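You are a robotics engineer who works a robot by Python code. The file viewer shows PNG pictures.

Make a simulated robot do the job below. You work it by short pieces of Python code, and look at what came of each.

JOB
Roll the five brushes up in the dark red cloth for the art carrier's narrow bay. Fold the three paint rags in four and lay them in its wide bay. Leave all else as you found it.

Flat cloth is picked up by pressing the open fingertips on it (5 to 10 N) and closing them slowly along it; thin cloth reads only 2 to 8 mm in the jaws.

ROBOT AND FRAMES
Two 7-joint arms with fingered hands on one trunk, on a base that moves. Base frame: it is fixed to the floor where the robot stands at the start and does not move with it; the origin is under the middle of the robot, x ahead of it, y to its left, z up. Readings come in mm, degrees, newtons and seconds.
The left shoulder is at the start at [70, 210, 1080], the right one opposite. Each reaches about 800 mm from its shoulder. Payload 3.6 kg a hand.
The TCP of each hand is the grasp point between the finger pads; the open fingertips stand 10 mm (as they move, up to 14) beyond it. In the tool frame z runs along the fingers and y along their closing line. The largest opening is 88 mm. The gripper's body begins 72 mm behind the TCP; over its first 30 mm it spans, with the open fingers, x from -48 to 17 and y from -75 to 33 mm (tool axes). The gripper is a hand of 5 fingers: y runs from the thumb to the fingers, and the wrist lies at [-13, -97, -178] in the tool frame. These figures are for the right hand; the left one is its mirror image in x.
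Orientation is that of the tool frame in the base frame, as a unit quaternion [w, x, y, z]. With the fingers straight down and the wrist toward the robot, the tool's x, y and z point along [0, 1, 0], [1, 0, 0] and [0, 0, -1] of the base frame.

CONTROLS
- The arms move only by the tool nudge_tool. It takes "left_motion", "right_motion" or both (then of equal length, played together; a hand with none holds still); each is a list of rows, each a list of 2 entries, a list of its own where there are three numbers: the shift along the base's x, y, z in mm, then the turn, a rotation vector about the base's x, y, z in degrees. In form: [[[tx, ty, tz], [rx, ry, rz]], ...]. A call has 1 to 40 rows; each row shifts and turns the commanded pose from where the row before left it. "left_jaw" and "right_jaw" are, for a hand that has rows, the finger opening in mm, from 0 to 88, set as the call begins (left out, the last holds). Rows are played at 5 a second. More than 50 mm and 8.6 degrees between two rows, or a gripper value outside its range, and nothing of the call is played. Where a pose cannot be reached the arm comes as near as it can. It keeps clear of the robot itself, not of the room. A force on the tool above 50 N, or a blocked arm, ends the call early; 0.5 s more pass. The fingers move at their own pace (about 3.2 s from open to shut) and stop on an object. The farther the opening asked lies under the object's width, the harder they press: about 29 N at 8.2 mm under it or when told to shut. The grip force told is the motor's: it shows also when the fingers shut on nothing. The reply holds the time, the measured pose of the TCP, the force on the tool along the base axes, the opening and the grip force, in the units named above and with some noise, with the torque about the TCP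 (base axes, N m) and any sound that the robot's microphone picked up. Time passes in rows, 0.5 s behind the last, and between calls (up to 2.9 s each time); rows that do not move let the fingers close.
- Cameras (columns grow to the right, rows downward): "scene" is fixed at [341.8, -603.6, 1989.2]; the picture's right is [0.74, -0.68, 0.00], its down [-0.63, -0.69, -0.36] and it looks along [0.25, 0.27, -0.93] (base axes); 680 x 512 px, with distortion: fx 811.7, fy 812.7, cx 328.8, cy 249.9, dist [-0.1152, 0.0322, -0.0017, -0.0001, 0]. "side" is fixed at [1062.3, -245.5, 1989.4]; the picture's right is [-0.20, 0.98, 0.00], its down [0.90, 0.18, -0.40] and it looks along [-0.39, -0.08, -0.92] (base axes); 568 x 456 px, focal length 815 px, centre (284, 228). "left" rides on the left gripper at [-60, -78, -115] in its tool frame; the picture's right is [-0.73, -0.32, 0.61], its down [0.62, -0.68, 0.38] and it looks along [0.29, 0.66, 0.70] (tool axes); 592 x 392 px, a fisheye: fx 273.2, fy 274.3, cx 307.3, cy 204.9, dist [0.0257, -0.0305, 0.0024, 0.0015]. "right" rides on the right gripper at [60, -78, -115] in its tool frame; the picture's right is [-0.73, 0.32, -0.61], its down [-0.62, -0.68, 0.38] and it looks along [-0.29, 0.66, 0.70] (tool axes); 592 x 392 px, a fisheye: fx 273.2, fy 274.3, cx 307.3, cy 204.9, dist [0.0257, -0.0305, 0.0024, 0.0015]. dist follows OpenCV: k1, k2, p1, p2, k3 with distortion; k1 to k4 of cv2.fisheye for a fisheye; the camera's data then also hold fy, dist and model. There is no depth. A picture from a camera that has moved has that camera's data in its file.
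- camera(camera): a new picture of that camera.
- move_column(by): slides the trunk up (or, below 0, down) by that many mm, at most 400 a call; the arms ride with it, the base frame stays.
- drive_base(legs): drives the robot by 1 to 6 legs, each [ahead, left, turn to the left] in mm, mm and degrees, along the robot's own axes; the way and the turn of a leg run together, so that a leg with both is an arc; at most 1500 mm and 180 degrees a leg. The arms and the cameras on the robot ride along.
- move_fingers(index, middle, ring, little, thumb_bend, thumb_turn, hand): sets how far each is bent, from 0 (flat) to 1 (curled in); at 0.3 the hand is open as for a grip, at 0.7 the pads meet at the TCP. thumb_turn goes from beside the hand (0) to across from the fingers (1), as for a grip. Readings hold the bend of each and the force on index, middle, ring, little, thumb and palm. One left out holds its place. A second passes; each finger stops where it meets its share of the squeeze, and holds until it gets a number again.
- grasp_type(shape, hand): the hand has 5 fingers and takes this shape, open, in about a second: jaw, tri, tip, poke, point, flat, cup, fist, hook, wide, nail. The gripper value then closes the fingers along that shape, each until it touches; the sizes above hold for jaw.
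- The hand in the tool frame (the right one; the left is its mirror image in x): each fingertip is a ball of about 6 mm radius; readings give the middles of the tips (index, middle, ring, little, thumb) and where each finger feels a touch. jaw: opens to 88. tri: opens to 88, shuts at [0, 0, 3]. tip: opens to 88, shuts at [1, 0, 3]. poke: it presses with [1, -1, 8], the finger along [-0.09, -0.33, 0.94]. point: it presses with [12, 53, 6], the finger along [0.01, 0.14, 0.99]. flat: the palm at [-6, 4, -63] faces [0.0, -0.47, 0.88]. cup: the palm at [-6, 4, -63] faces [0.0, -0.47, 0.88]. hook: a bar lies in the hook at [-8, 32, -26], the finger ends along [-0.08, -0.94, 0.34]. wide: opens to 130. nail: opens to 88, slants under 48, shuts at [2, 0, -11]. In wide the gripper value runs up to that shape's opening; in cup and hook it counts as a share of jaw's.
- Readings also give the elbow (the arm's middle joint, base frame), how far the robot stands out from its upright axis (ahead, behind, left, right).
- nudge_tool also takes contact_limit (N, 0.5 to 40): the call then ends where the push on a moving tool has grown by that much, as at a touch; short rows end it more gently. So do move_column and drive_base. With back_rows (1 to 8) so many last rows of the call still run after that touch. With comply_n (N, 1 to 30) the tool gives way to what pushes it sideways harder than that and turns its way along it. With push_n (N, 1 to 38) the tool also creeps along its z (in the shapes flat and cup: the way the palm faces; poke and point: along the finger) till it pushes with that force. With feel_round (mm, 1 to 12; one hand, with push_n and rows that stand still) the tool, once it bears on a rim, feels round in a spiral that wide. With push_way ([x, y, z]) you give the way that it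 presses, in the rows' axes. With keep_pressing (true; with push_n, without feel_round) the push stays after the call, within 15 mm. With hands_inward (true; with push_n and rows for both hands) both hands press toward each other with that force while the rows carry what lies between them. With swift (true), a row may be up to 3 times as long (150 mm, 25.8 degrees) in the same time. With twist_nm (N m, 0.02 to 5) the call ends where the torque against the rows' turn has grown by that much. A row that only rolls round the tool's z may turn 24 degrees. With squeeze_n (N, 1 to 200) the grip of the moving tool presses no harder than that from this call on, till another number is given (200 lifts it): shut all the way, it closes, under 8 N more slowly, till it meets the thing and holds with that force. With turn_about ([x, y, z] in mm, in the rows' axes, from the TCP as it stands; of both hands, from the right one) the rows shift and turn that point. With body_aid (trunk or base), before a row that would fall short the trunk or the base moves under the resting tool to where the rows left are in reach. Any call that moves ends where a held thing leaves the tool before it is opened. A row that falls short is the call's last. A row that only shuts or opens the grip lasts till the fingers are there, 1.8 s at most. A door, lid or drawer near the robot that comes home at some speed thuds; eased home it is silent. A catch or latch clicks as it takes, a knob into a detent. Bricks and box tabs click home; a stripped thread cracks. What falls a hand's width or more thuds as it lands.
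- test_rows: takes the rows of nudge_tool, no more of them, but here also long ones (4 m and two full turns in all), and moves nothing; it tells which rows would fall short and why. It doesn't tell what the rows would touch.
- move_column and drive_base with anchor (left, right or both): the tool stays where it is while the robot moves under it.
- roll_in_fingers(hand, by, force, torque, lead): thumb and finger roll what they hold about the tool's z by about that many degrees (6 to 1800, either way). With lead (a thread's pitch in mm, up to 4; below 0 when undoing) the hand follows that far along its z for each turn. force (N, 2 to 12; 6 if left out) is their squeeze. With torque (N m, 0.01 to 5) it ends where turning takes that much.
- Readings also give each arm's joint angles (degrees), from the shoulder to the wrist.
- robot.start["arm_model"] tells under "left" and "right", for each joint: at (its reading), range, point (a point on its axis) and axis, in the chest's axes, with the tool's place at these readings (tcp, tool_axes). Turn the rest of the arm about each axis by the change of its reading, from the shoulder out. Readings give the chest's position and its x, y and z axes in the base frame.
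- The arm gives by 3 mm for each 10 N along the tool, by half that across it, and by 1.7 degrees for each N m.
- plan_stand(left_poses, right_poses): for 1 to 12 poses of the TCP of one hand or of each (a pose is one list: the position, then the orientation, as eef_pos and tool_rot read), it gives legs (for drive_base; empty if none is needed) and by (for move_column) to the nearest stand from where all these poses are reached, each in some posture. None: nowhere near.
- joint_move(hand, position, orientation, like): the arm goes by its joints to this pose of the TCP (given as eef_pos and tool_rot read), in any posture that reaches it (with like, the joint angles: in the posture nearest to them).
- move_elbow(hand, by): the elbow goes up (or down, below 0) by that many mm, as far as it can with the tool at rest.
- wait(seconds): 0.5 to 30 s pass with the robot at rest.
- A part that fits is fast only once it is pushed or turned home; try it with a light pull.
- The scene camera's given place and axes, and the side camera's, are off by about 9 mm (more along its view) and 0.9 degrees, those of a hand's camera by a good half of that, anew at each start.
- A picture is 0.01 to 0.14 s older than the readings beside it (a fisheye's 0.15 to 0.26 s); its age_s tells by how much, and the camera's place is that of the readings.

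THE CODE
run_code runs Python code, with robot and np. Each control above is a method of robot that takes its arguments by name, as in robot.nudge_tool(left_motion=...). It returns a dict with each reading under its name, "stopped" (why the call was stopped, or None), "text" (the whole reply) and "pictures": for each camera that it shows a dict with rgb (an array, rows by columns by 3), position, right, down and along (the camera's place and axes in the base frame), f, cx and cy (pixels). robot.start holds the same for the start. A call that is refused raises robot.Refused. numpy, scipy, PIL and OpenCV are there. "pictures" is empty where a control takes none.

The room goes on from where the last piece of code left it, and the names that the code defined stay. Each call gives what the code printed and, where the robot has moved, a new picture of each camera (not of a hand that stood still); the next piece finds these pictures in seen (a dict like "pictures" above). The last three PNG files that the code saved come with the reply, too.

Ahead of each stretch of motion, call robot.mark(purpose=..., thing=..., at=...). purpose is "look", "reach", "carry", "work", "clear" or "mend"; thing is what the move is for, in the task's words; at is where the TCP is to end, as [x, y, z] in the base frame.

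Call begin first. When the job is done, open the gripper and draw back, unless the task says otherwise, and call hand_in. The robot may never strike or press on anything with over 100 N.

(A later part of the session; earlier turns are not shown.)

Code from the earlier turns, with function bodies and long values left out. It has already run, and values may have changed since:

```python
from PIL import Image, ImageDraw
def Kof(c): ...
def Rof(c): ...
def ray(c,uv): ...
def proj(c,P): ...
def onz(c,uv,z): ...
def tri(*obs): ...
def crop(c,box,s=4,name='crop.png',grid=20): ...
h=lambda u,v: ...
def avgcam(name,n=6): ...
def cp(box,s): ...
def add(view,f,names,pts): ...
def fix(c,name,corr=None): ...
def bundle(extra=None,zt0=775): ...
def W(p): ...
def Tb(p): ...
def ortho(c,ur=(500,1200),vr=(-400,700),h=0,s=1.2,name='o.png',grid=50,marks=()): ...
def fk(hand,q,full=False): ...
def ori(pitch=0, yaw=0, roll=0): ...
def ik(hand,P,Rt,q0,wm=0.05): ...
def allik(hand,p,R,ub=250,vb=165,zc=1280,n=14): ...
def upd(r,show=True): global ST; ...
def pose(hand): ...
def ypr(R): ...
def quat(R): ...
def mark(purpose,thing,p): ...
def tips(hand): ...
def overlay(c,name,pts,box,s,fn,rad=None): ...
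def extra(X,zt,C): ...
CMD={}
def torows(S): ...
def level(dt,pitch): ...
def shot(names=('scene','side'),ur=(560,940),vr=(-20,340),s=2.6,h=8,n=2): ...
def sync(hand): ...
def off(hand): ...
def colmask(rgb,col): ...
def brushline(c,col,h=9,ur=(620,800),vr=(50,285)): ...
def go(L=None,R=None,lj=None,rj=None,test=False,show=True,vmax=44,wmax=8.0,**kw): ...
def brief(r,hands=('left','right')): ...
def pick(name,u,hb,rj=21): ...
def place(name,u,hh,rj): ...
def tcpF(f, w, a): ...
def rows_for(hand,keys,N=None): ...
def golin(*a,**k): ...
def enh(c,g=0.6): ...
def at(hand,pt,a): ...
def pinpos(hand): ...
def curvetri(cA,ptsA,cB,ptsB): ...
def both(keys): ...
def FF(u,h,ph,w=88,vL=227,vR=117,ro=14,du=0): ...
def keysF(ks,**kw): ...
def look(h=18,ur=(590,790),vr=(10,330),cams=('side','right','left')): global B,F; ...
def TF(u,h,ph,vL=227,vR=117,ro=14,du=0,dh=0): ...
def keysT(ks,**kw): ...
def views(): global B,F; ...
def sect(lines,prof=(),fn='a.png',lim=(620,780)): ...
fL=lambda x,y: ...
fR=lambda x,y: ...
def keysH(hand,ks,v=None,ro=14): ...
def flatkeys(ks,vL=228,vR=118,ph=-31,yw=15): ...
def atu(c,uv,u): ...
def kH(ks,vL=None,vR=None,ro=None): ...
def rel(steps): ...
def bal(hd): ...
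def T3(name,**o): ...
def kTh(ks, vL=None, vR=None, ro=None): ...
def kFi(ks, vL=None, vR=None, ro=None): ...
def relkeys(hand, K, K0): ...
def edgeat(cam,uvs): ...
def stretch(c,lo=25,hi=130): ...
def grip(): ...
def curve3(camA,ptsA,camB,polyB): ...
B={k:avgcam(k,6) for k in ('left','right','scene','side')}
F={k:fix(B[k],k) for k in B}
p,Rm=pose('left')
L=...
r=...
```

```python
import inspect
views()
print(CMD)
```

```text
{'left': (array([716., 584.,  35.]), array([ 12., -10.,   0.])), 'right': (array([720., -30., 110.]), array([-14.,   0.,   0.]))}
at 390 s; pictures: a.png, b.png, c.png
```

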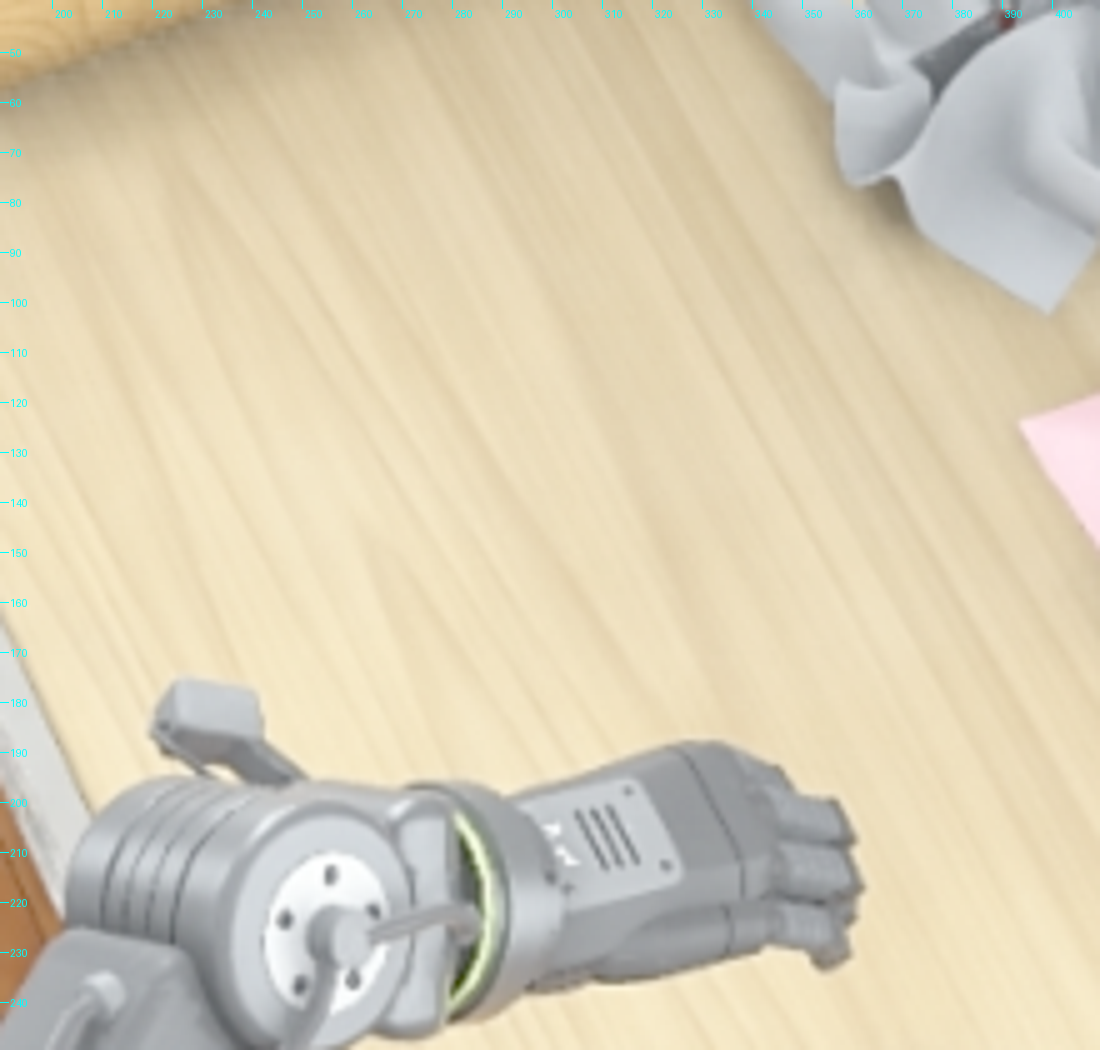

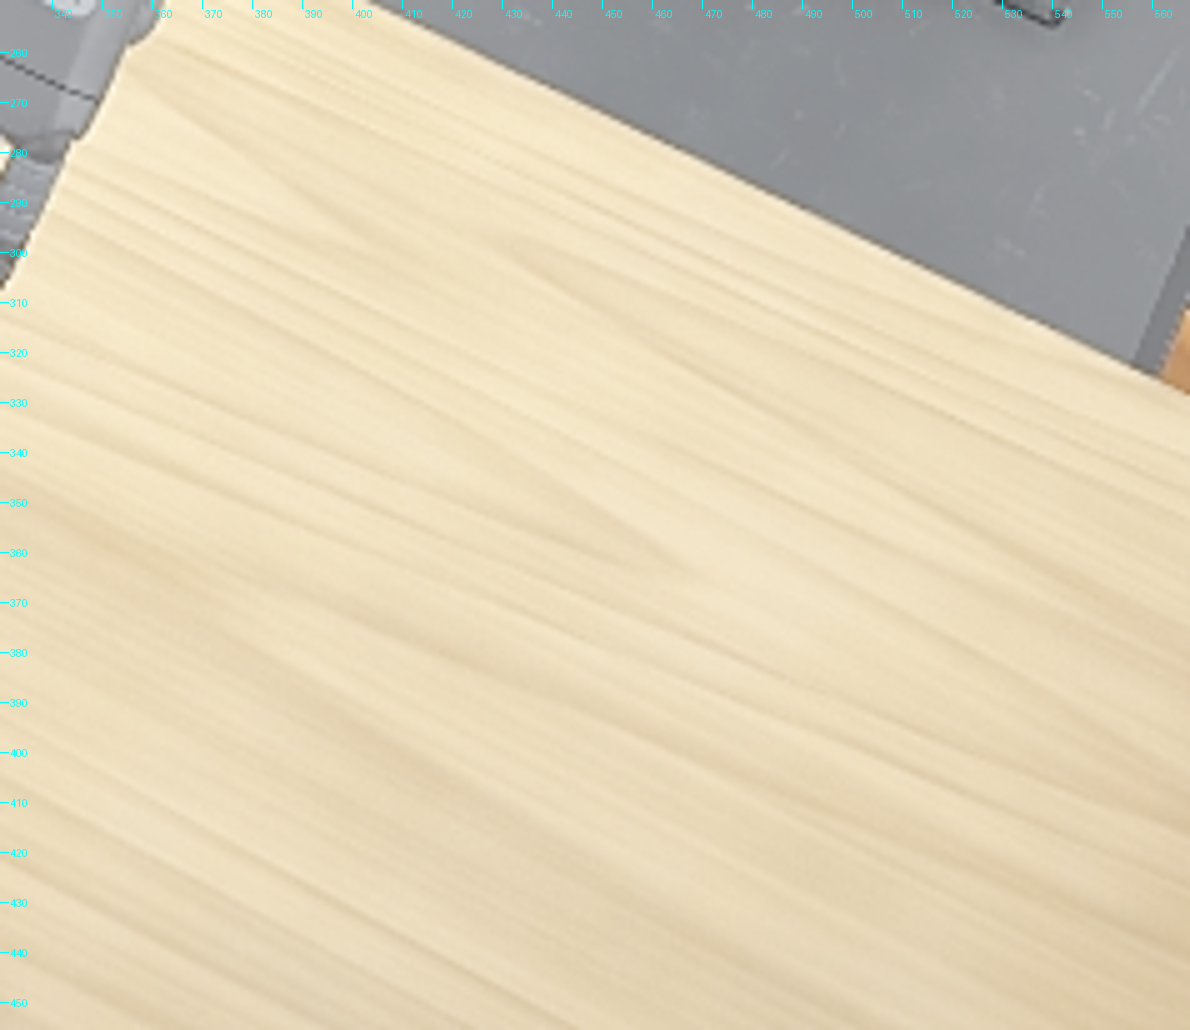

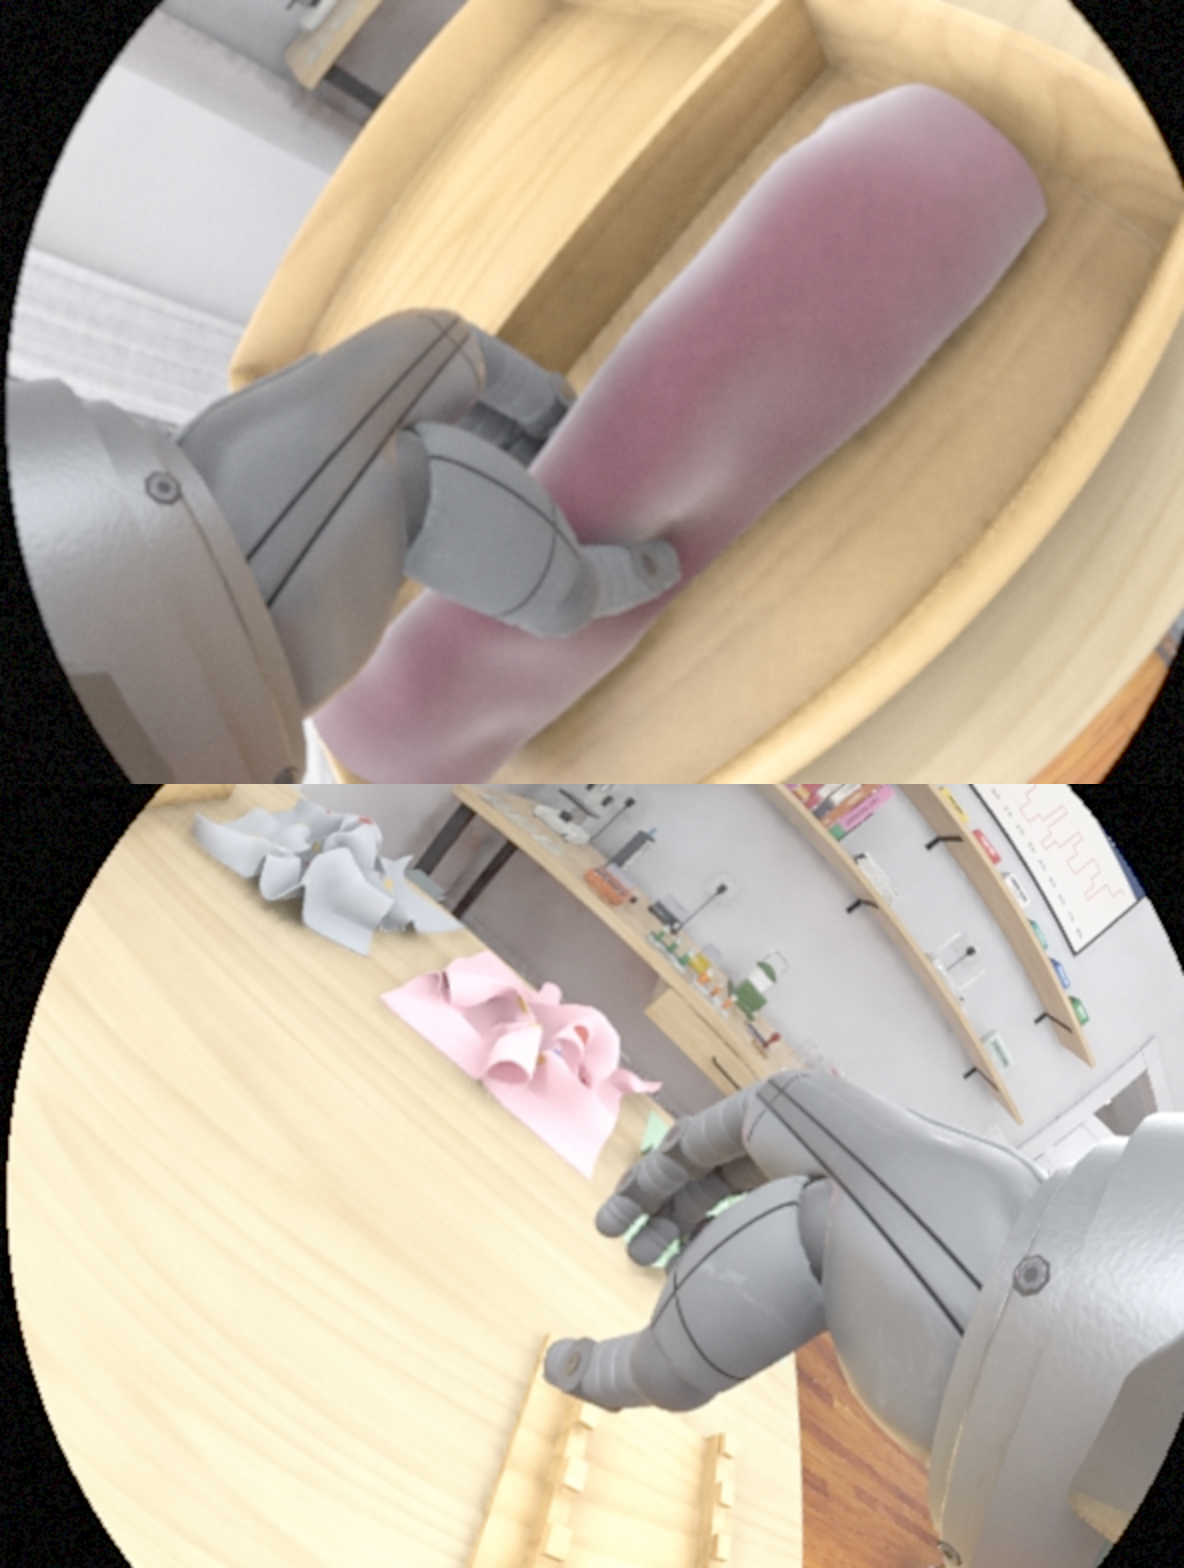

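```python
mark('carry','rolled red cloth with the five brushes',(713,584,24))
print(tips('left').round(1))
r=go(L=[(4,(713,584,24),(12,-10,0))],contact_limit=4)
print(tips('left').round(1)); grip()
views()
```

```text
[[726.2 577.9  27.9]
 [725.9 592.   30.4]
 [725.7 605.8  33. ]
 [729.8 617.4  43.6]
 [701.1 583.7  35.5]]
t 391.0 stopped stopped in row 4 (left hand): the force on the tool changed by as much as was asked; the commanded pose now lies on the row's line, as far along as the tool got
 L p [714.9 584.1  30. ] pyr [ 12.  -10.    0.2] F [ 0.3 -1.2  1. ] w 11.3 g 10.9 ff [0.7, 0.0, 0.0, 0.1, 0.3, 0.0] q [8, 47, -18, 77, 53, -51, -10] touch [[-5.1, 7.3, 0.8], None, None, None, None]
[[723.6 578.1  23.6]
 [724.9 591.9  25.6]
 [724.7 605.7  28.2]
 [728.8 617.3  38.8]
 [700.1 583.6  30.7]]
left 25.2 [[-4.4, 10.7, 4.3], [9.4, 9.2, 2.6], [22.9, 6.1, 0.6], [-3.1, -14.4, 2.3]]
right 48.6 [[4.3, 24.0, 3.1], [-8.5, 24.2, 4.0], [-22.7, 23.7, 0.3], [-0.1, -24.4, 2.4]]
at 392 s; pictures: scene, left, side, a.png, b.png, c.png
```

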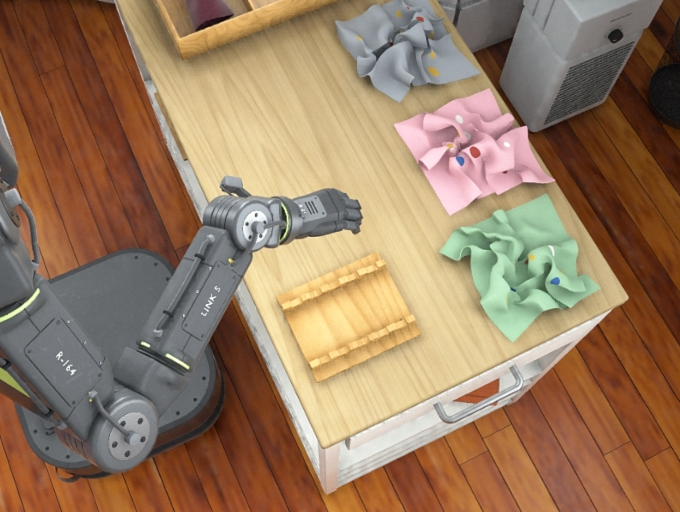

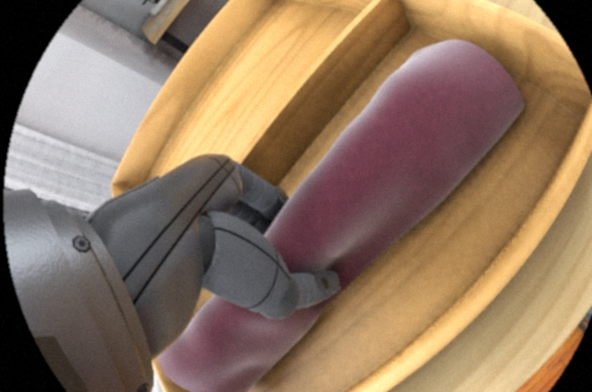

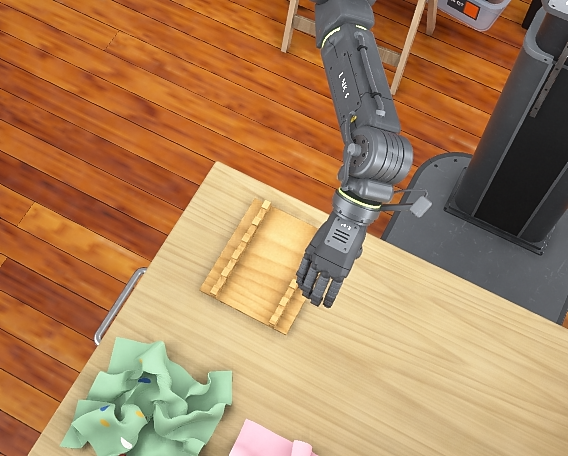

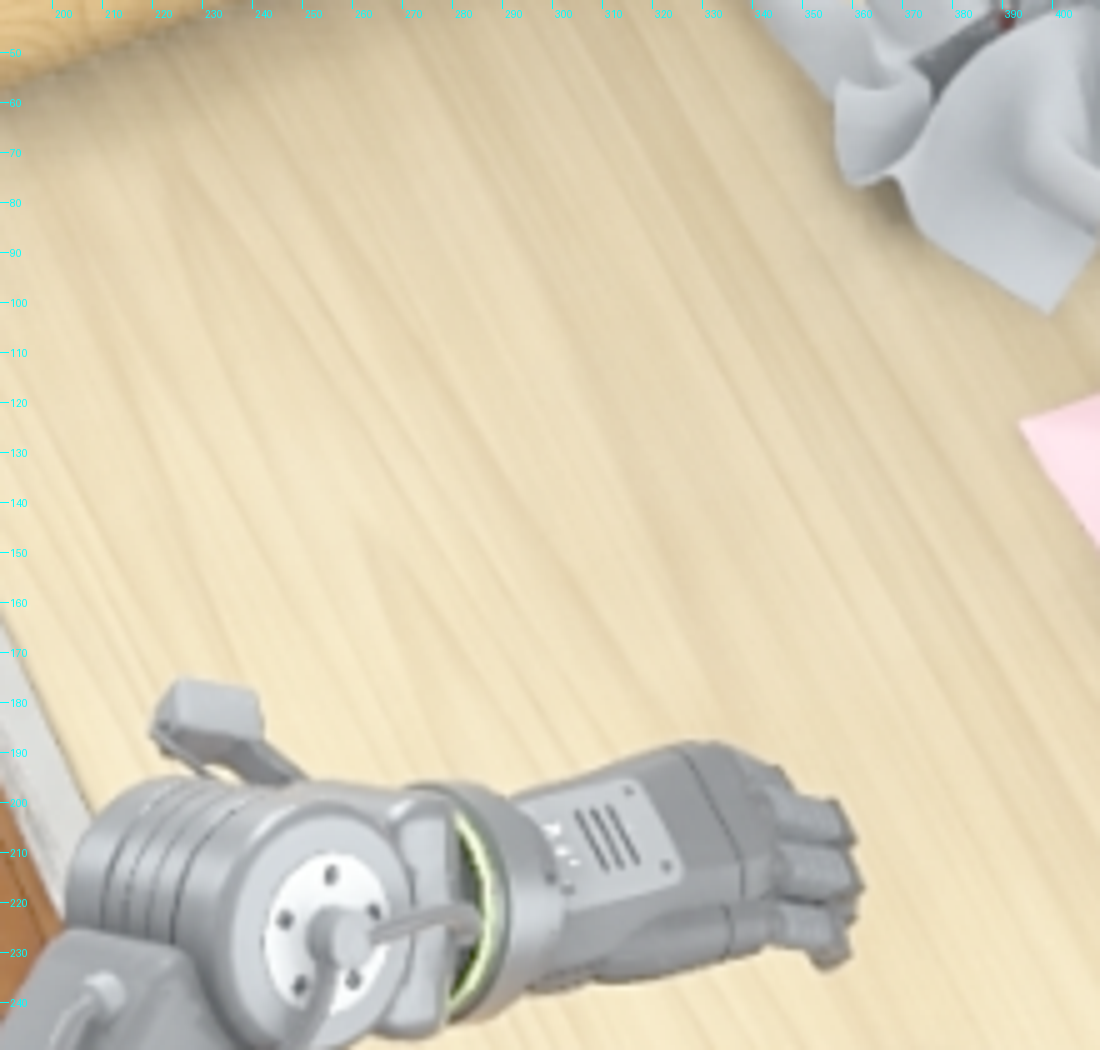

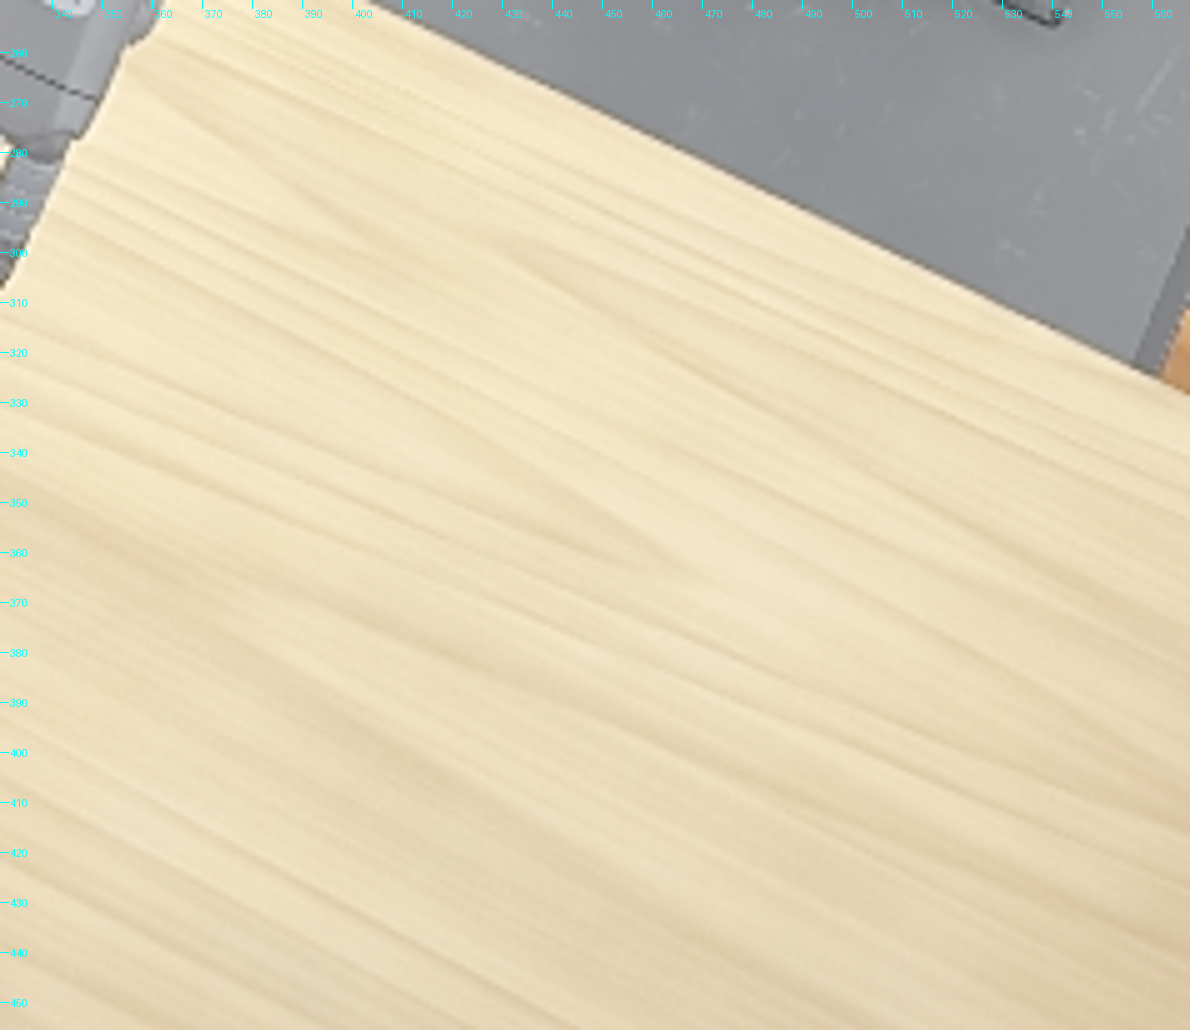

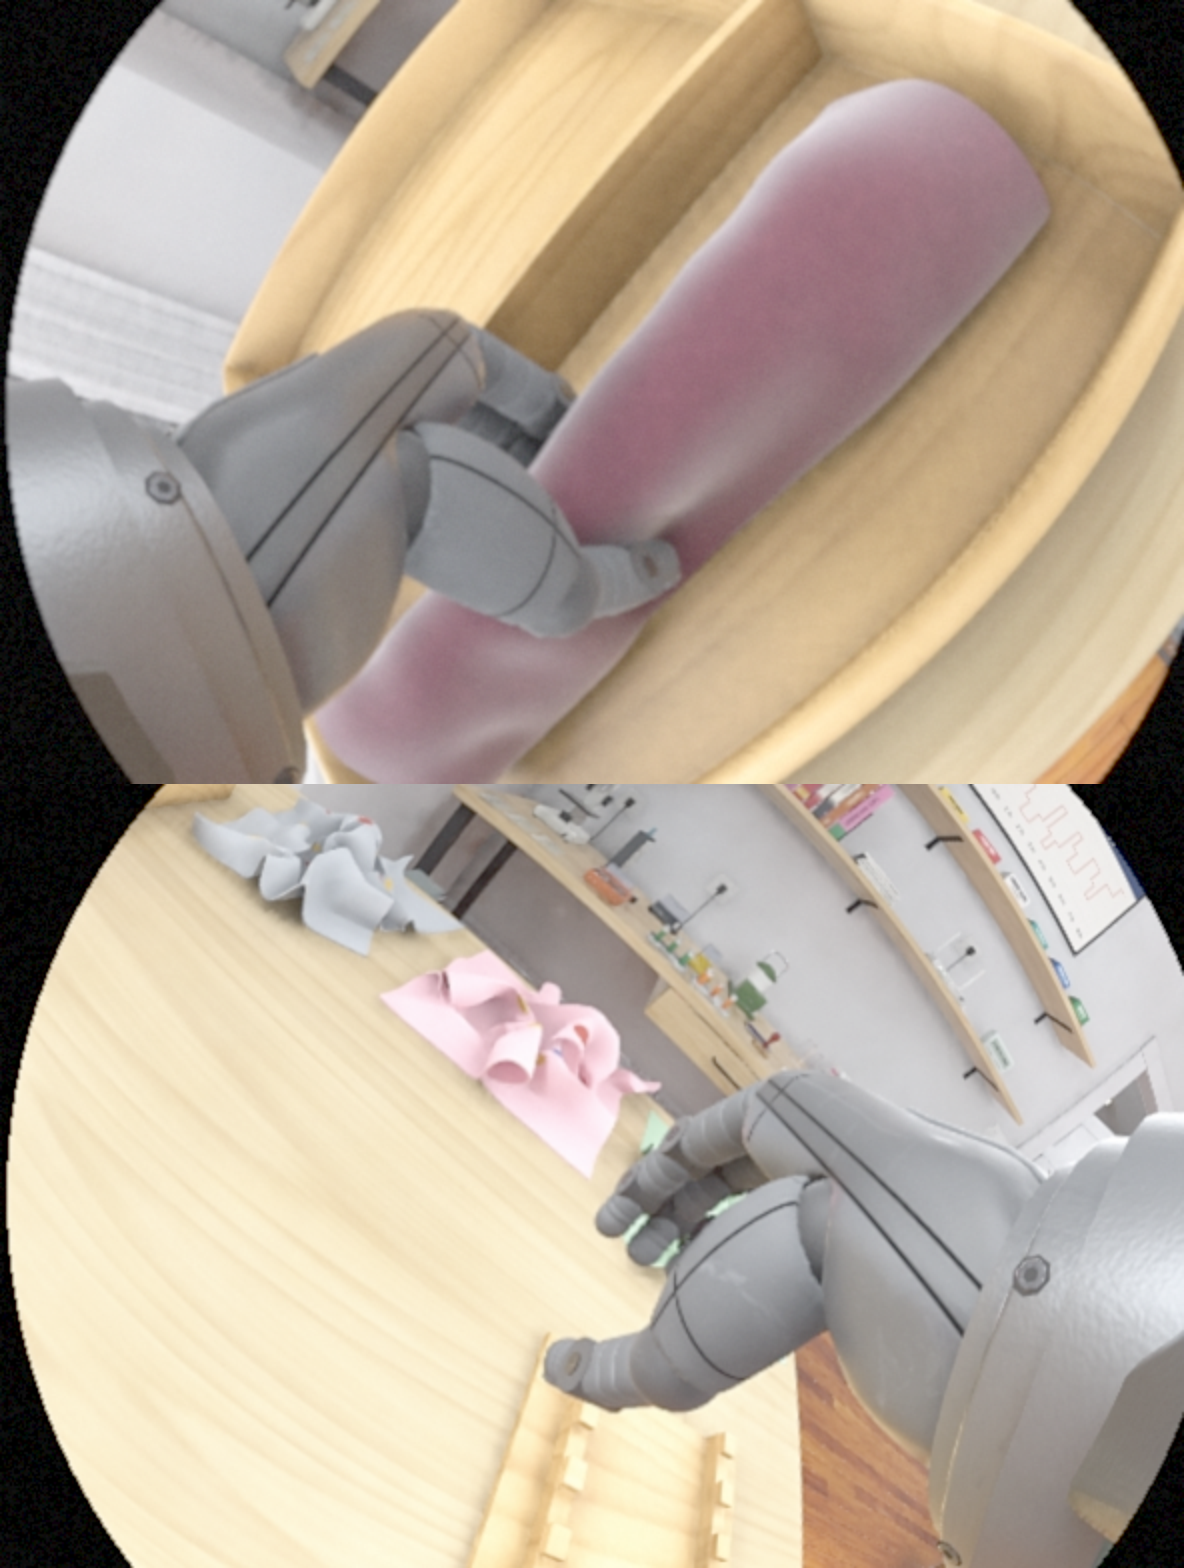

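```python
mark('clear','rolled red cloth with the five brushes',(714,584,100))
p=CMD['left'][0]; print(CMD['left'])
r=go(L=[(9,(p[0]+1,584,30.5),(12,-10,0))],lj=62,squeeze_n=200)
print(tips('left').round(1)); grip()
views()
```

```text
(array([714.9, 584.1,  30. ]), array([ 12. , -10. ,   0.2]))
t 394.9 stopped None
 L p [715.1 583.6  30.6] pyr [ 12.  -10.    0.3] F [0.7 0.4 1.2] w 64.6 g 0.1 ff [0.0, 0.0, 0.0, 0.0, 0.0, 0.0] q [8, 47, -18, 77, 53, -52, -10] touch None
[[749.2 572.6  18.6]
 [751.5 585.8  20.1]
 [756.6 599.5  23.2]
 [760.2 612.1  33.9]
 [677.7 589.1  36. ]]
left 75.4 [[-4.9, 37.2, 4.3], [8.5, 36.8, 2.9], [22.9, 38.8, -0.6], [-1.0, -38.1, 2.6]]
right 48.6 [[4.3, 24.0, 3.1], [-8.5, 24.2, 4.0], [-22.7, 23.7, 0.3], [-0.1, -24.4, 2.4]]
at 395 s; pictures: scene, left, side, a.png, b.png, c.png
```

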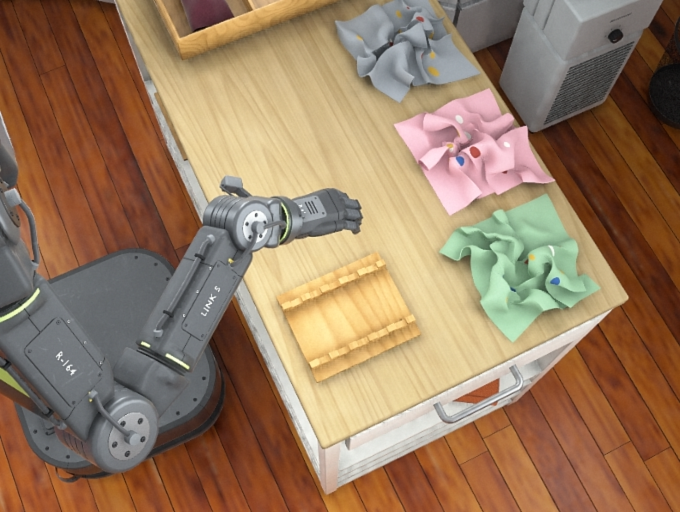

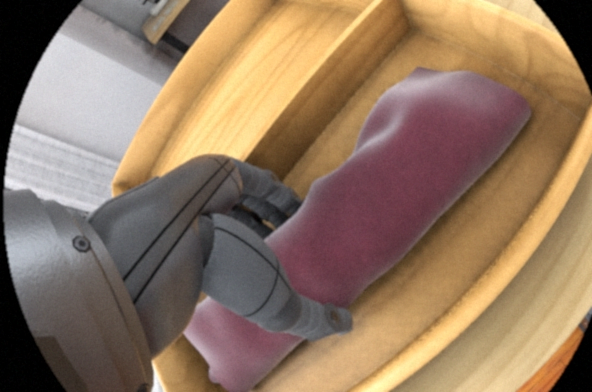

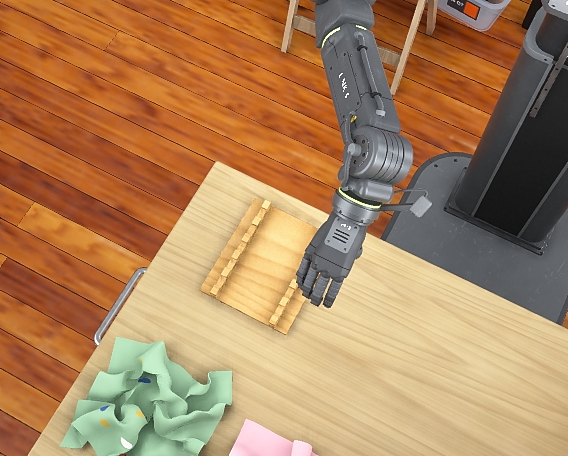

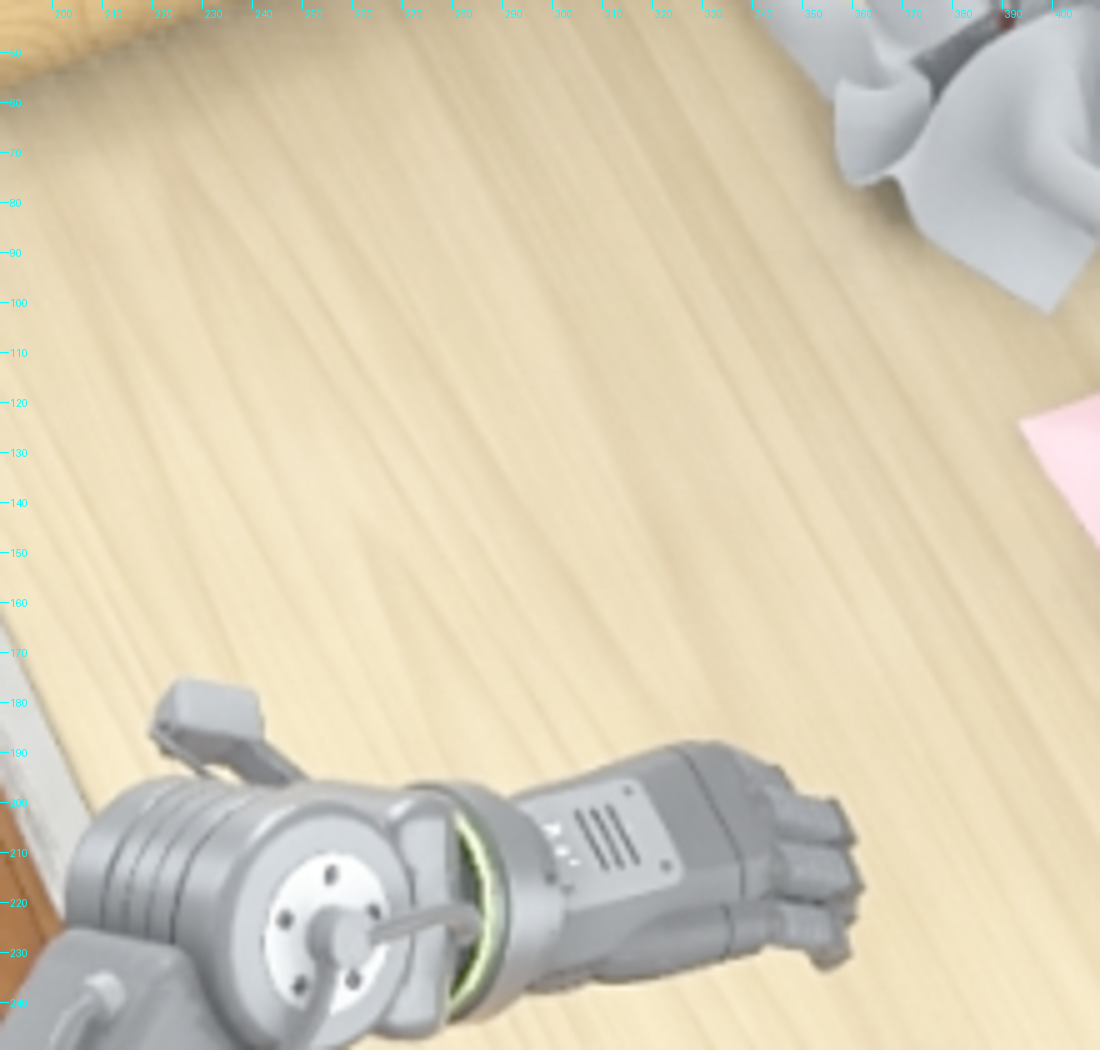

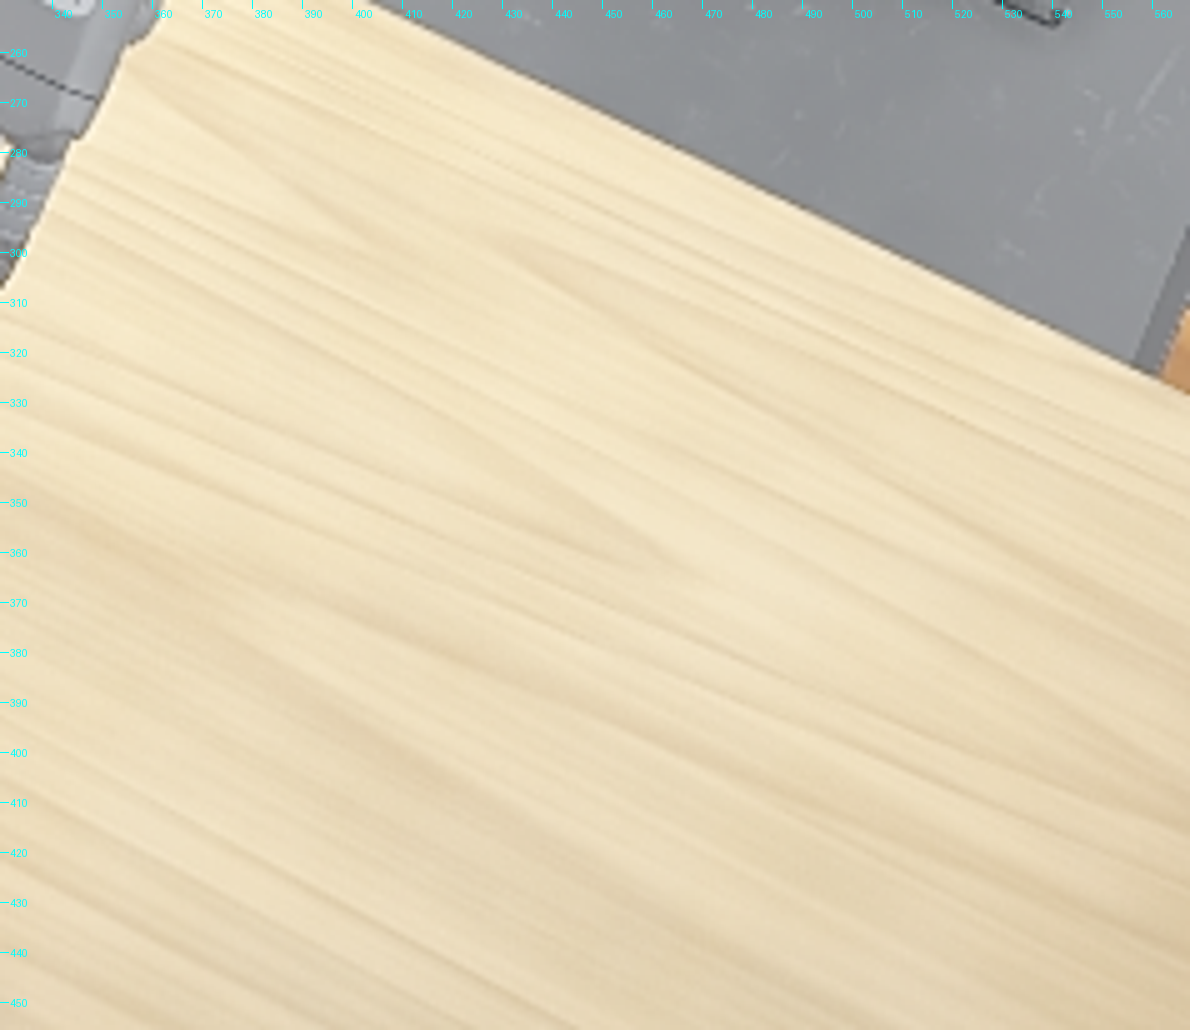

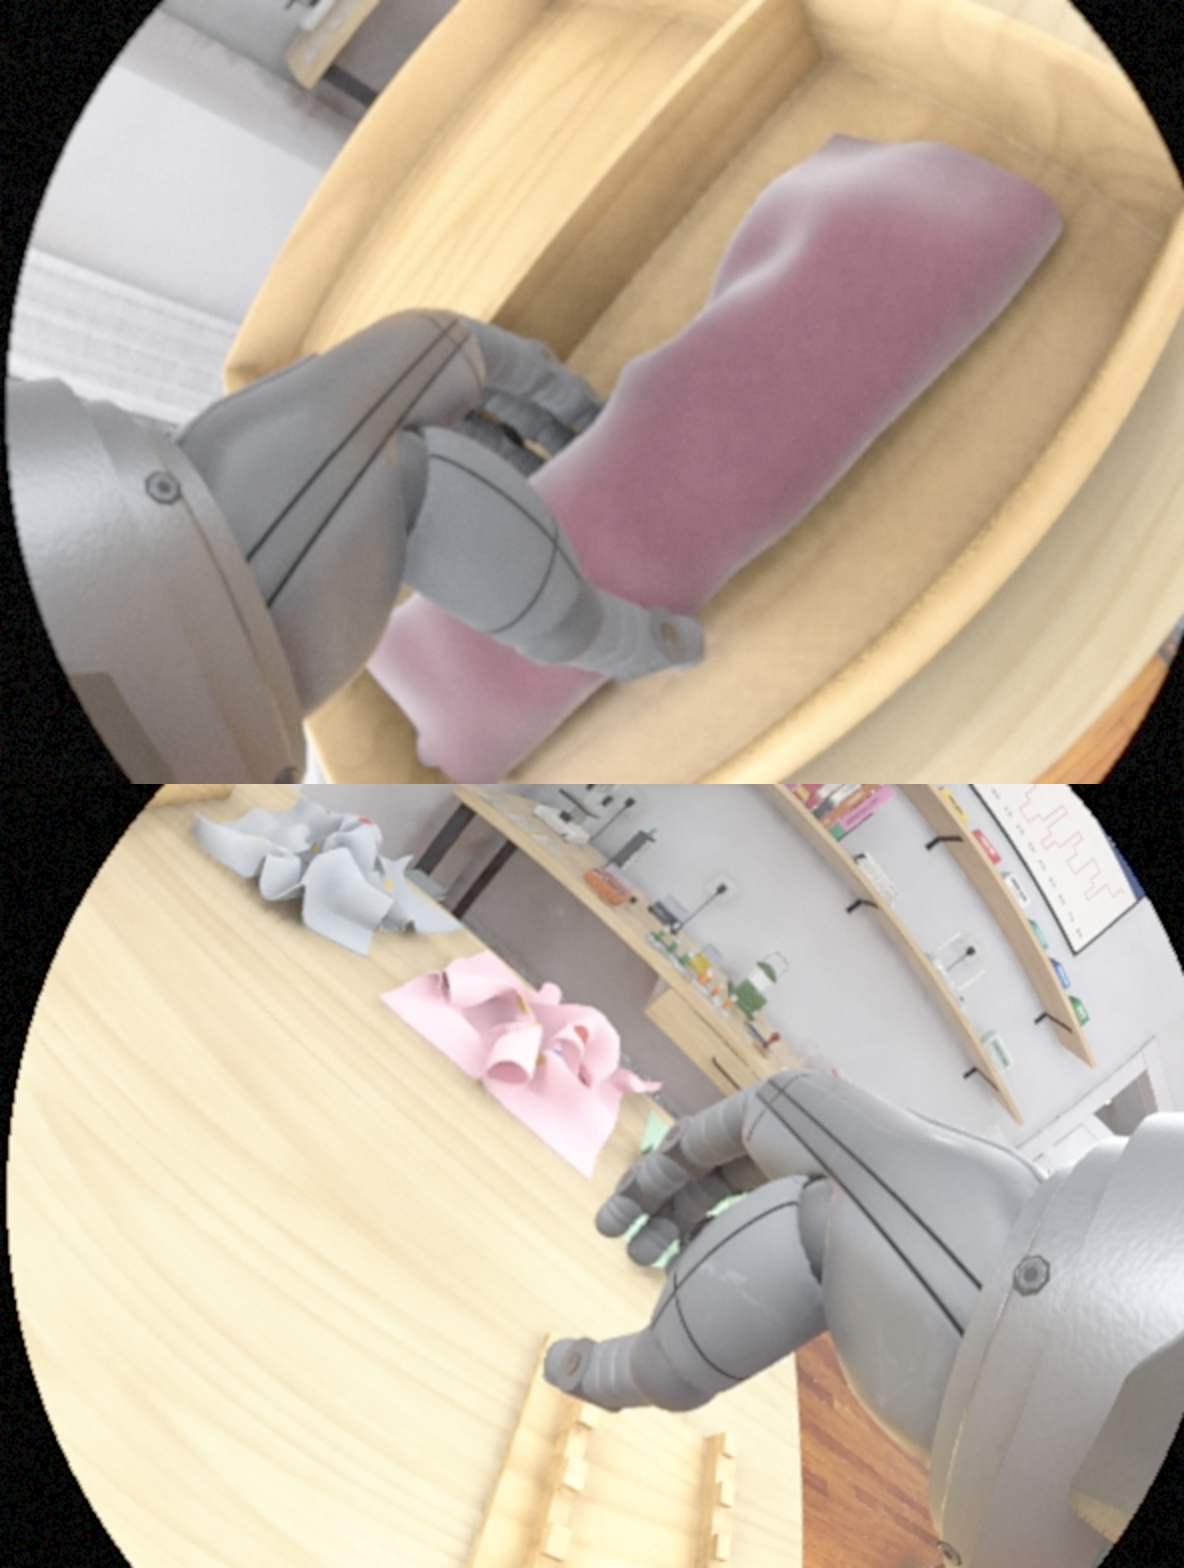

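```python
ks=[(3,(717,584,40),(9,-10,0)),(6,(717,582,62),(4,-10,0)),(9,(716,575,92),(0,-10,0))]
r=go(L=ks,test=True)
if 'every row' in r['text']:
    r=go(L=ks)
views()
```

```text
9 every row is in reach
left fingertips at the last pose, as now bent (base frame): [[885.0, 315.0, 884.0], [891.0, 327.0, 885.0], [899.0, 339.0, 888.0], [905.0, 351.0, 899.0], [821.0, 354.0, 885.0]]
t 397.1 stopped None
 L p [715.8 574.7  91.3] pyr [-0.  -9.9  0.3] F [-0.7  0.4  0.6] w 64.6 g 0.1 ff [0.0, 0.0, 0.1, 0.0, 0.0, 0.0] q [-4, 54, -8, 93, 54, -44, -3] touch None
at 397 s; pictures: scene, left, side, a.png, b.png, c.png
```

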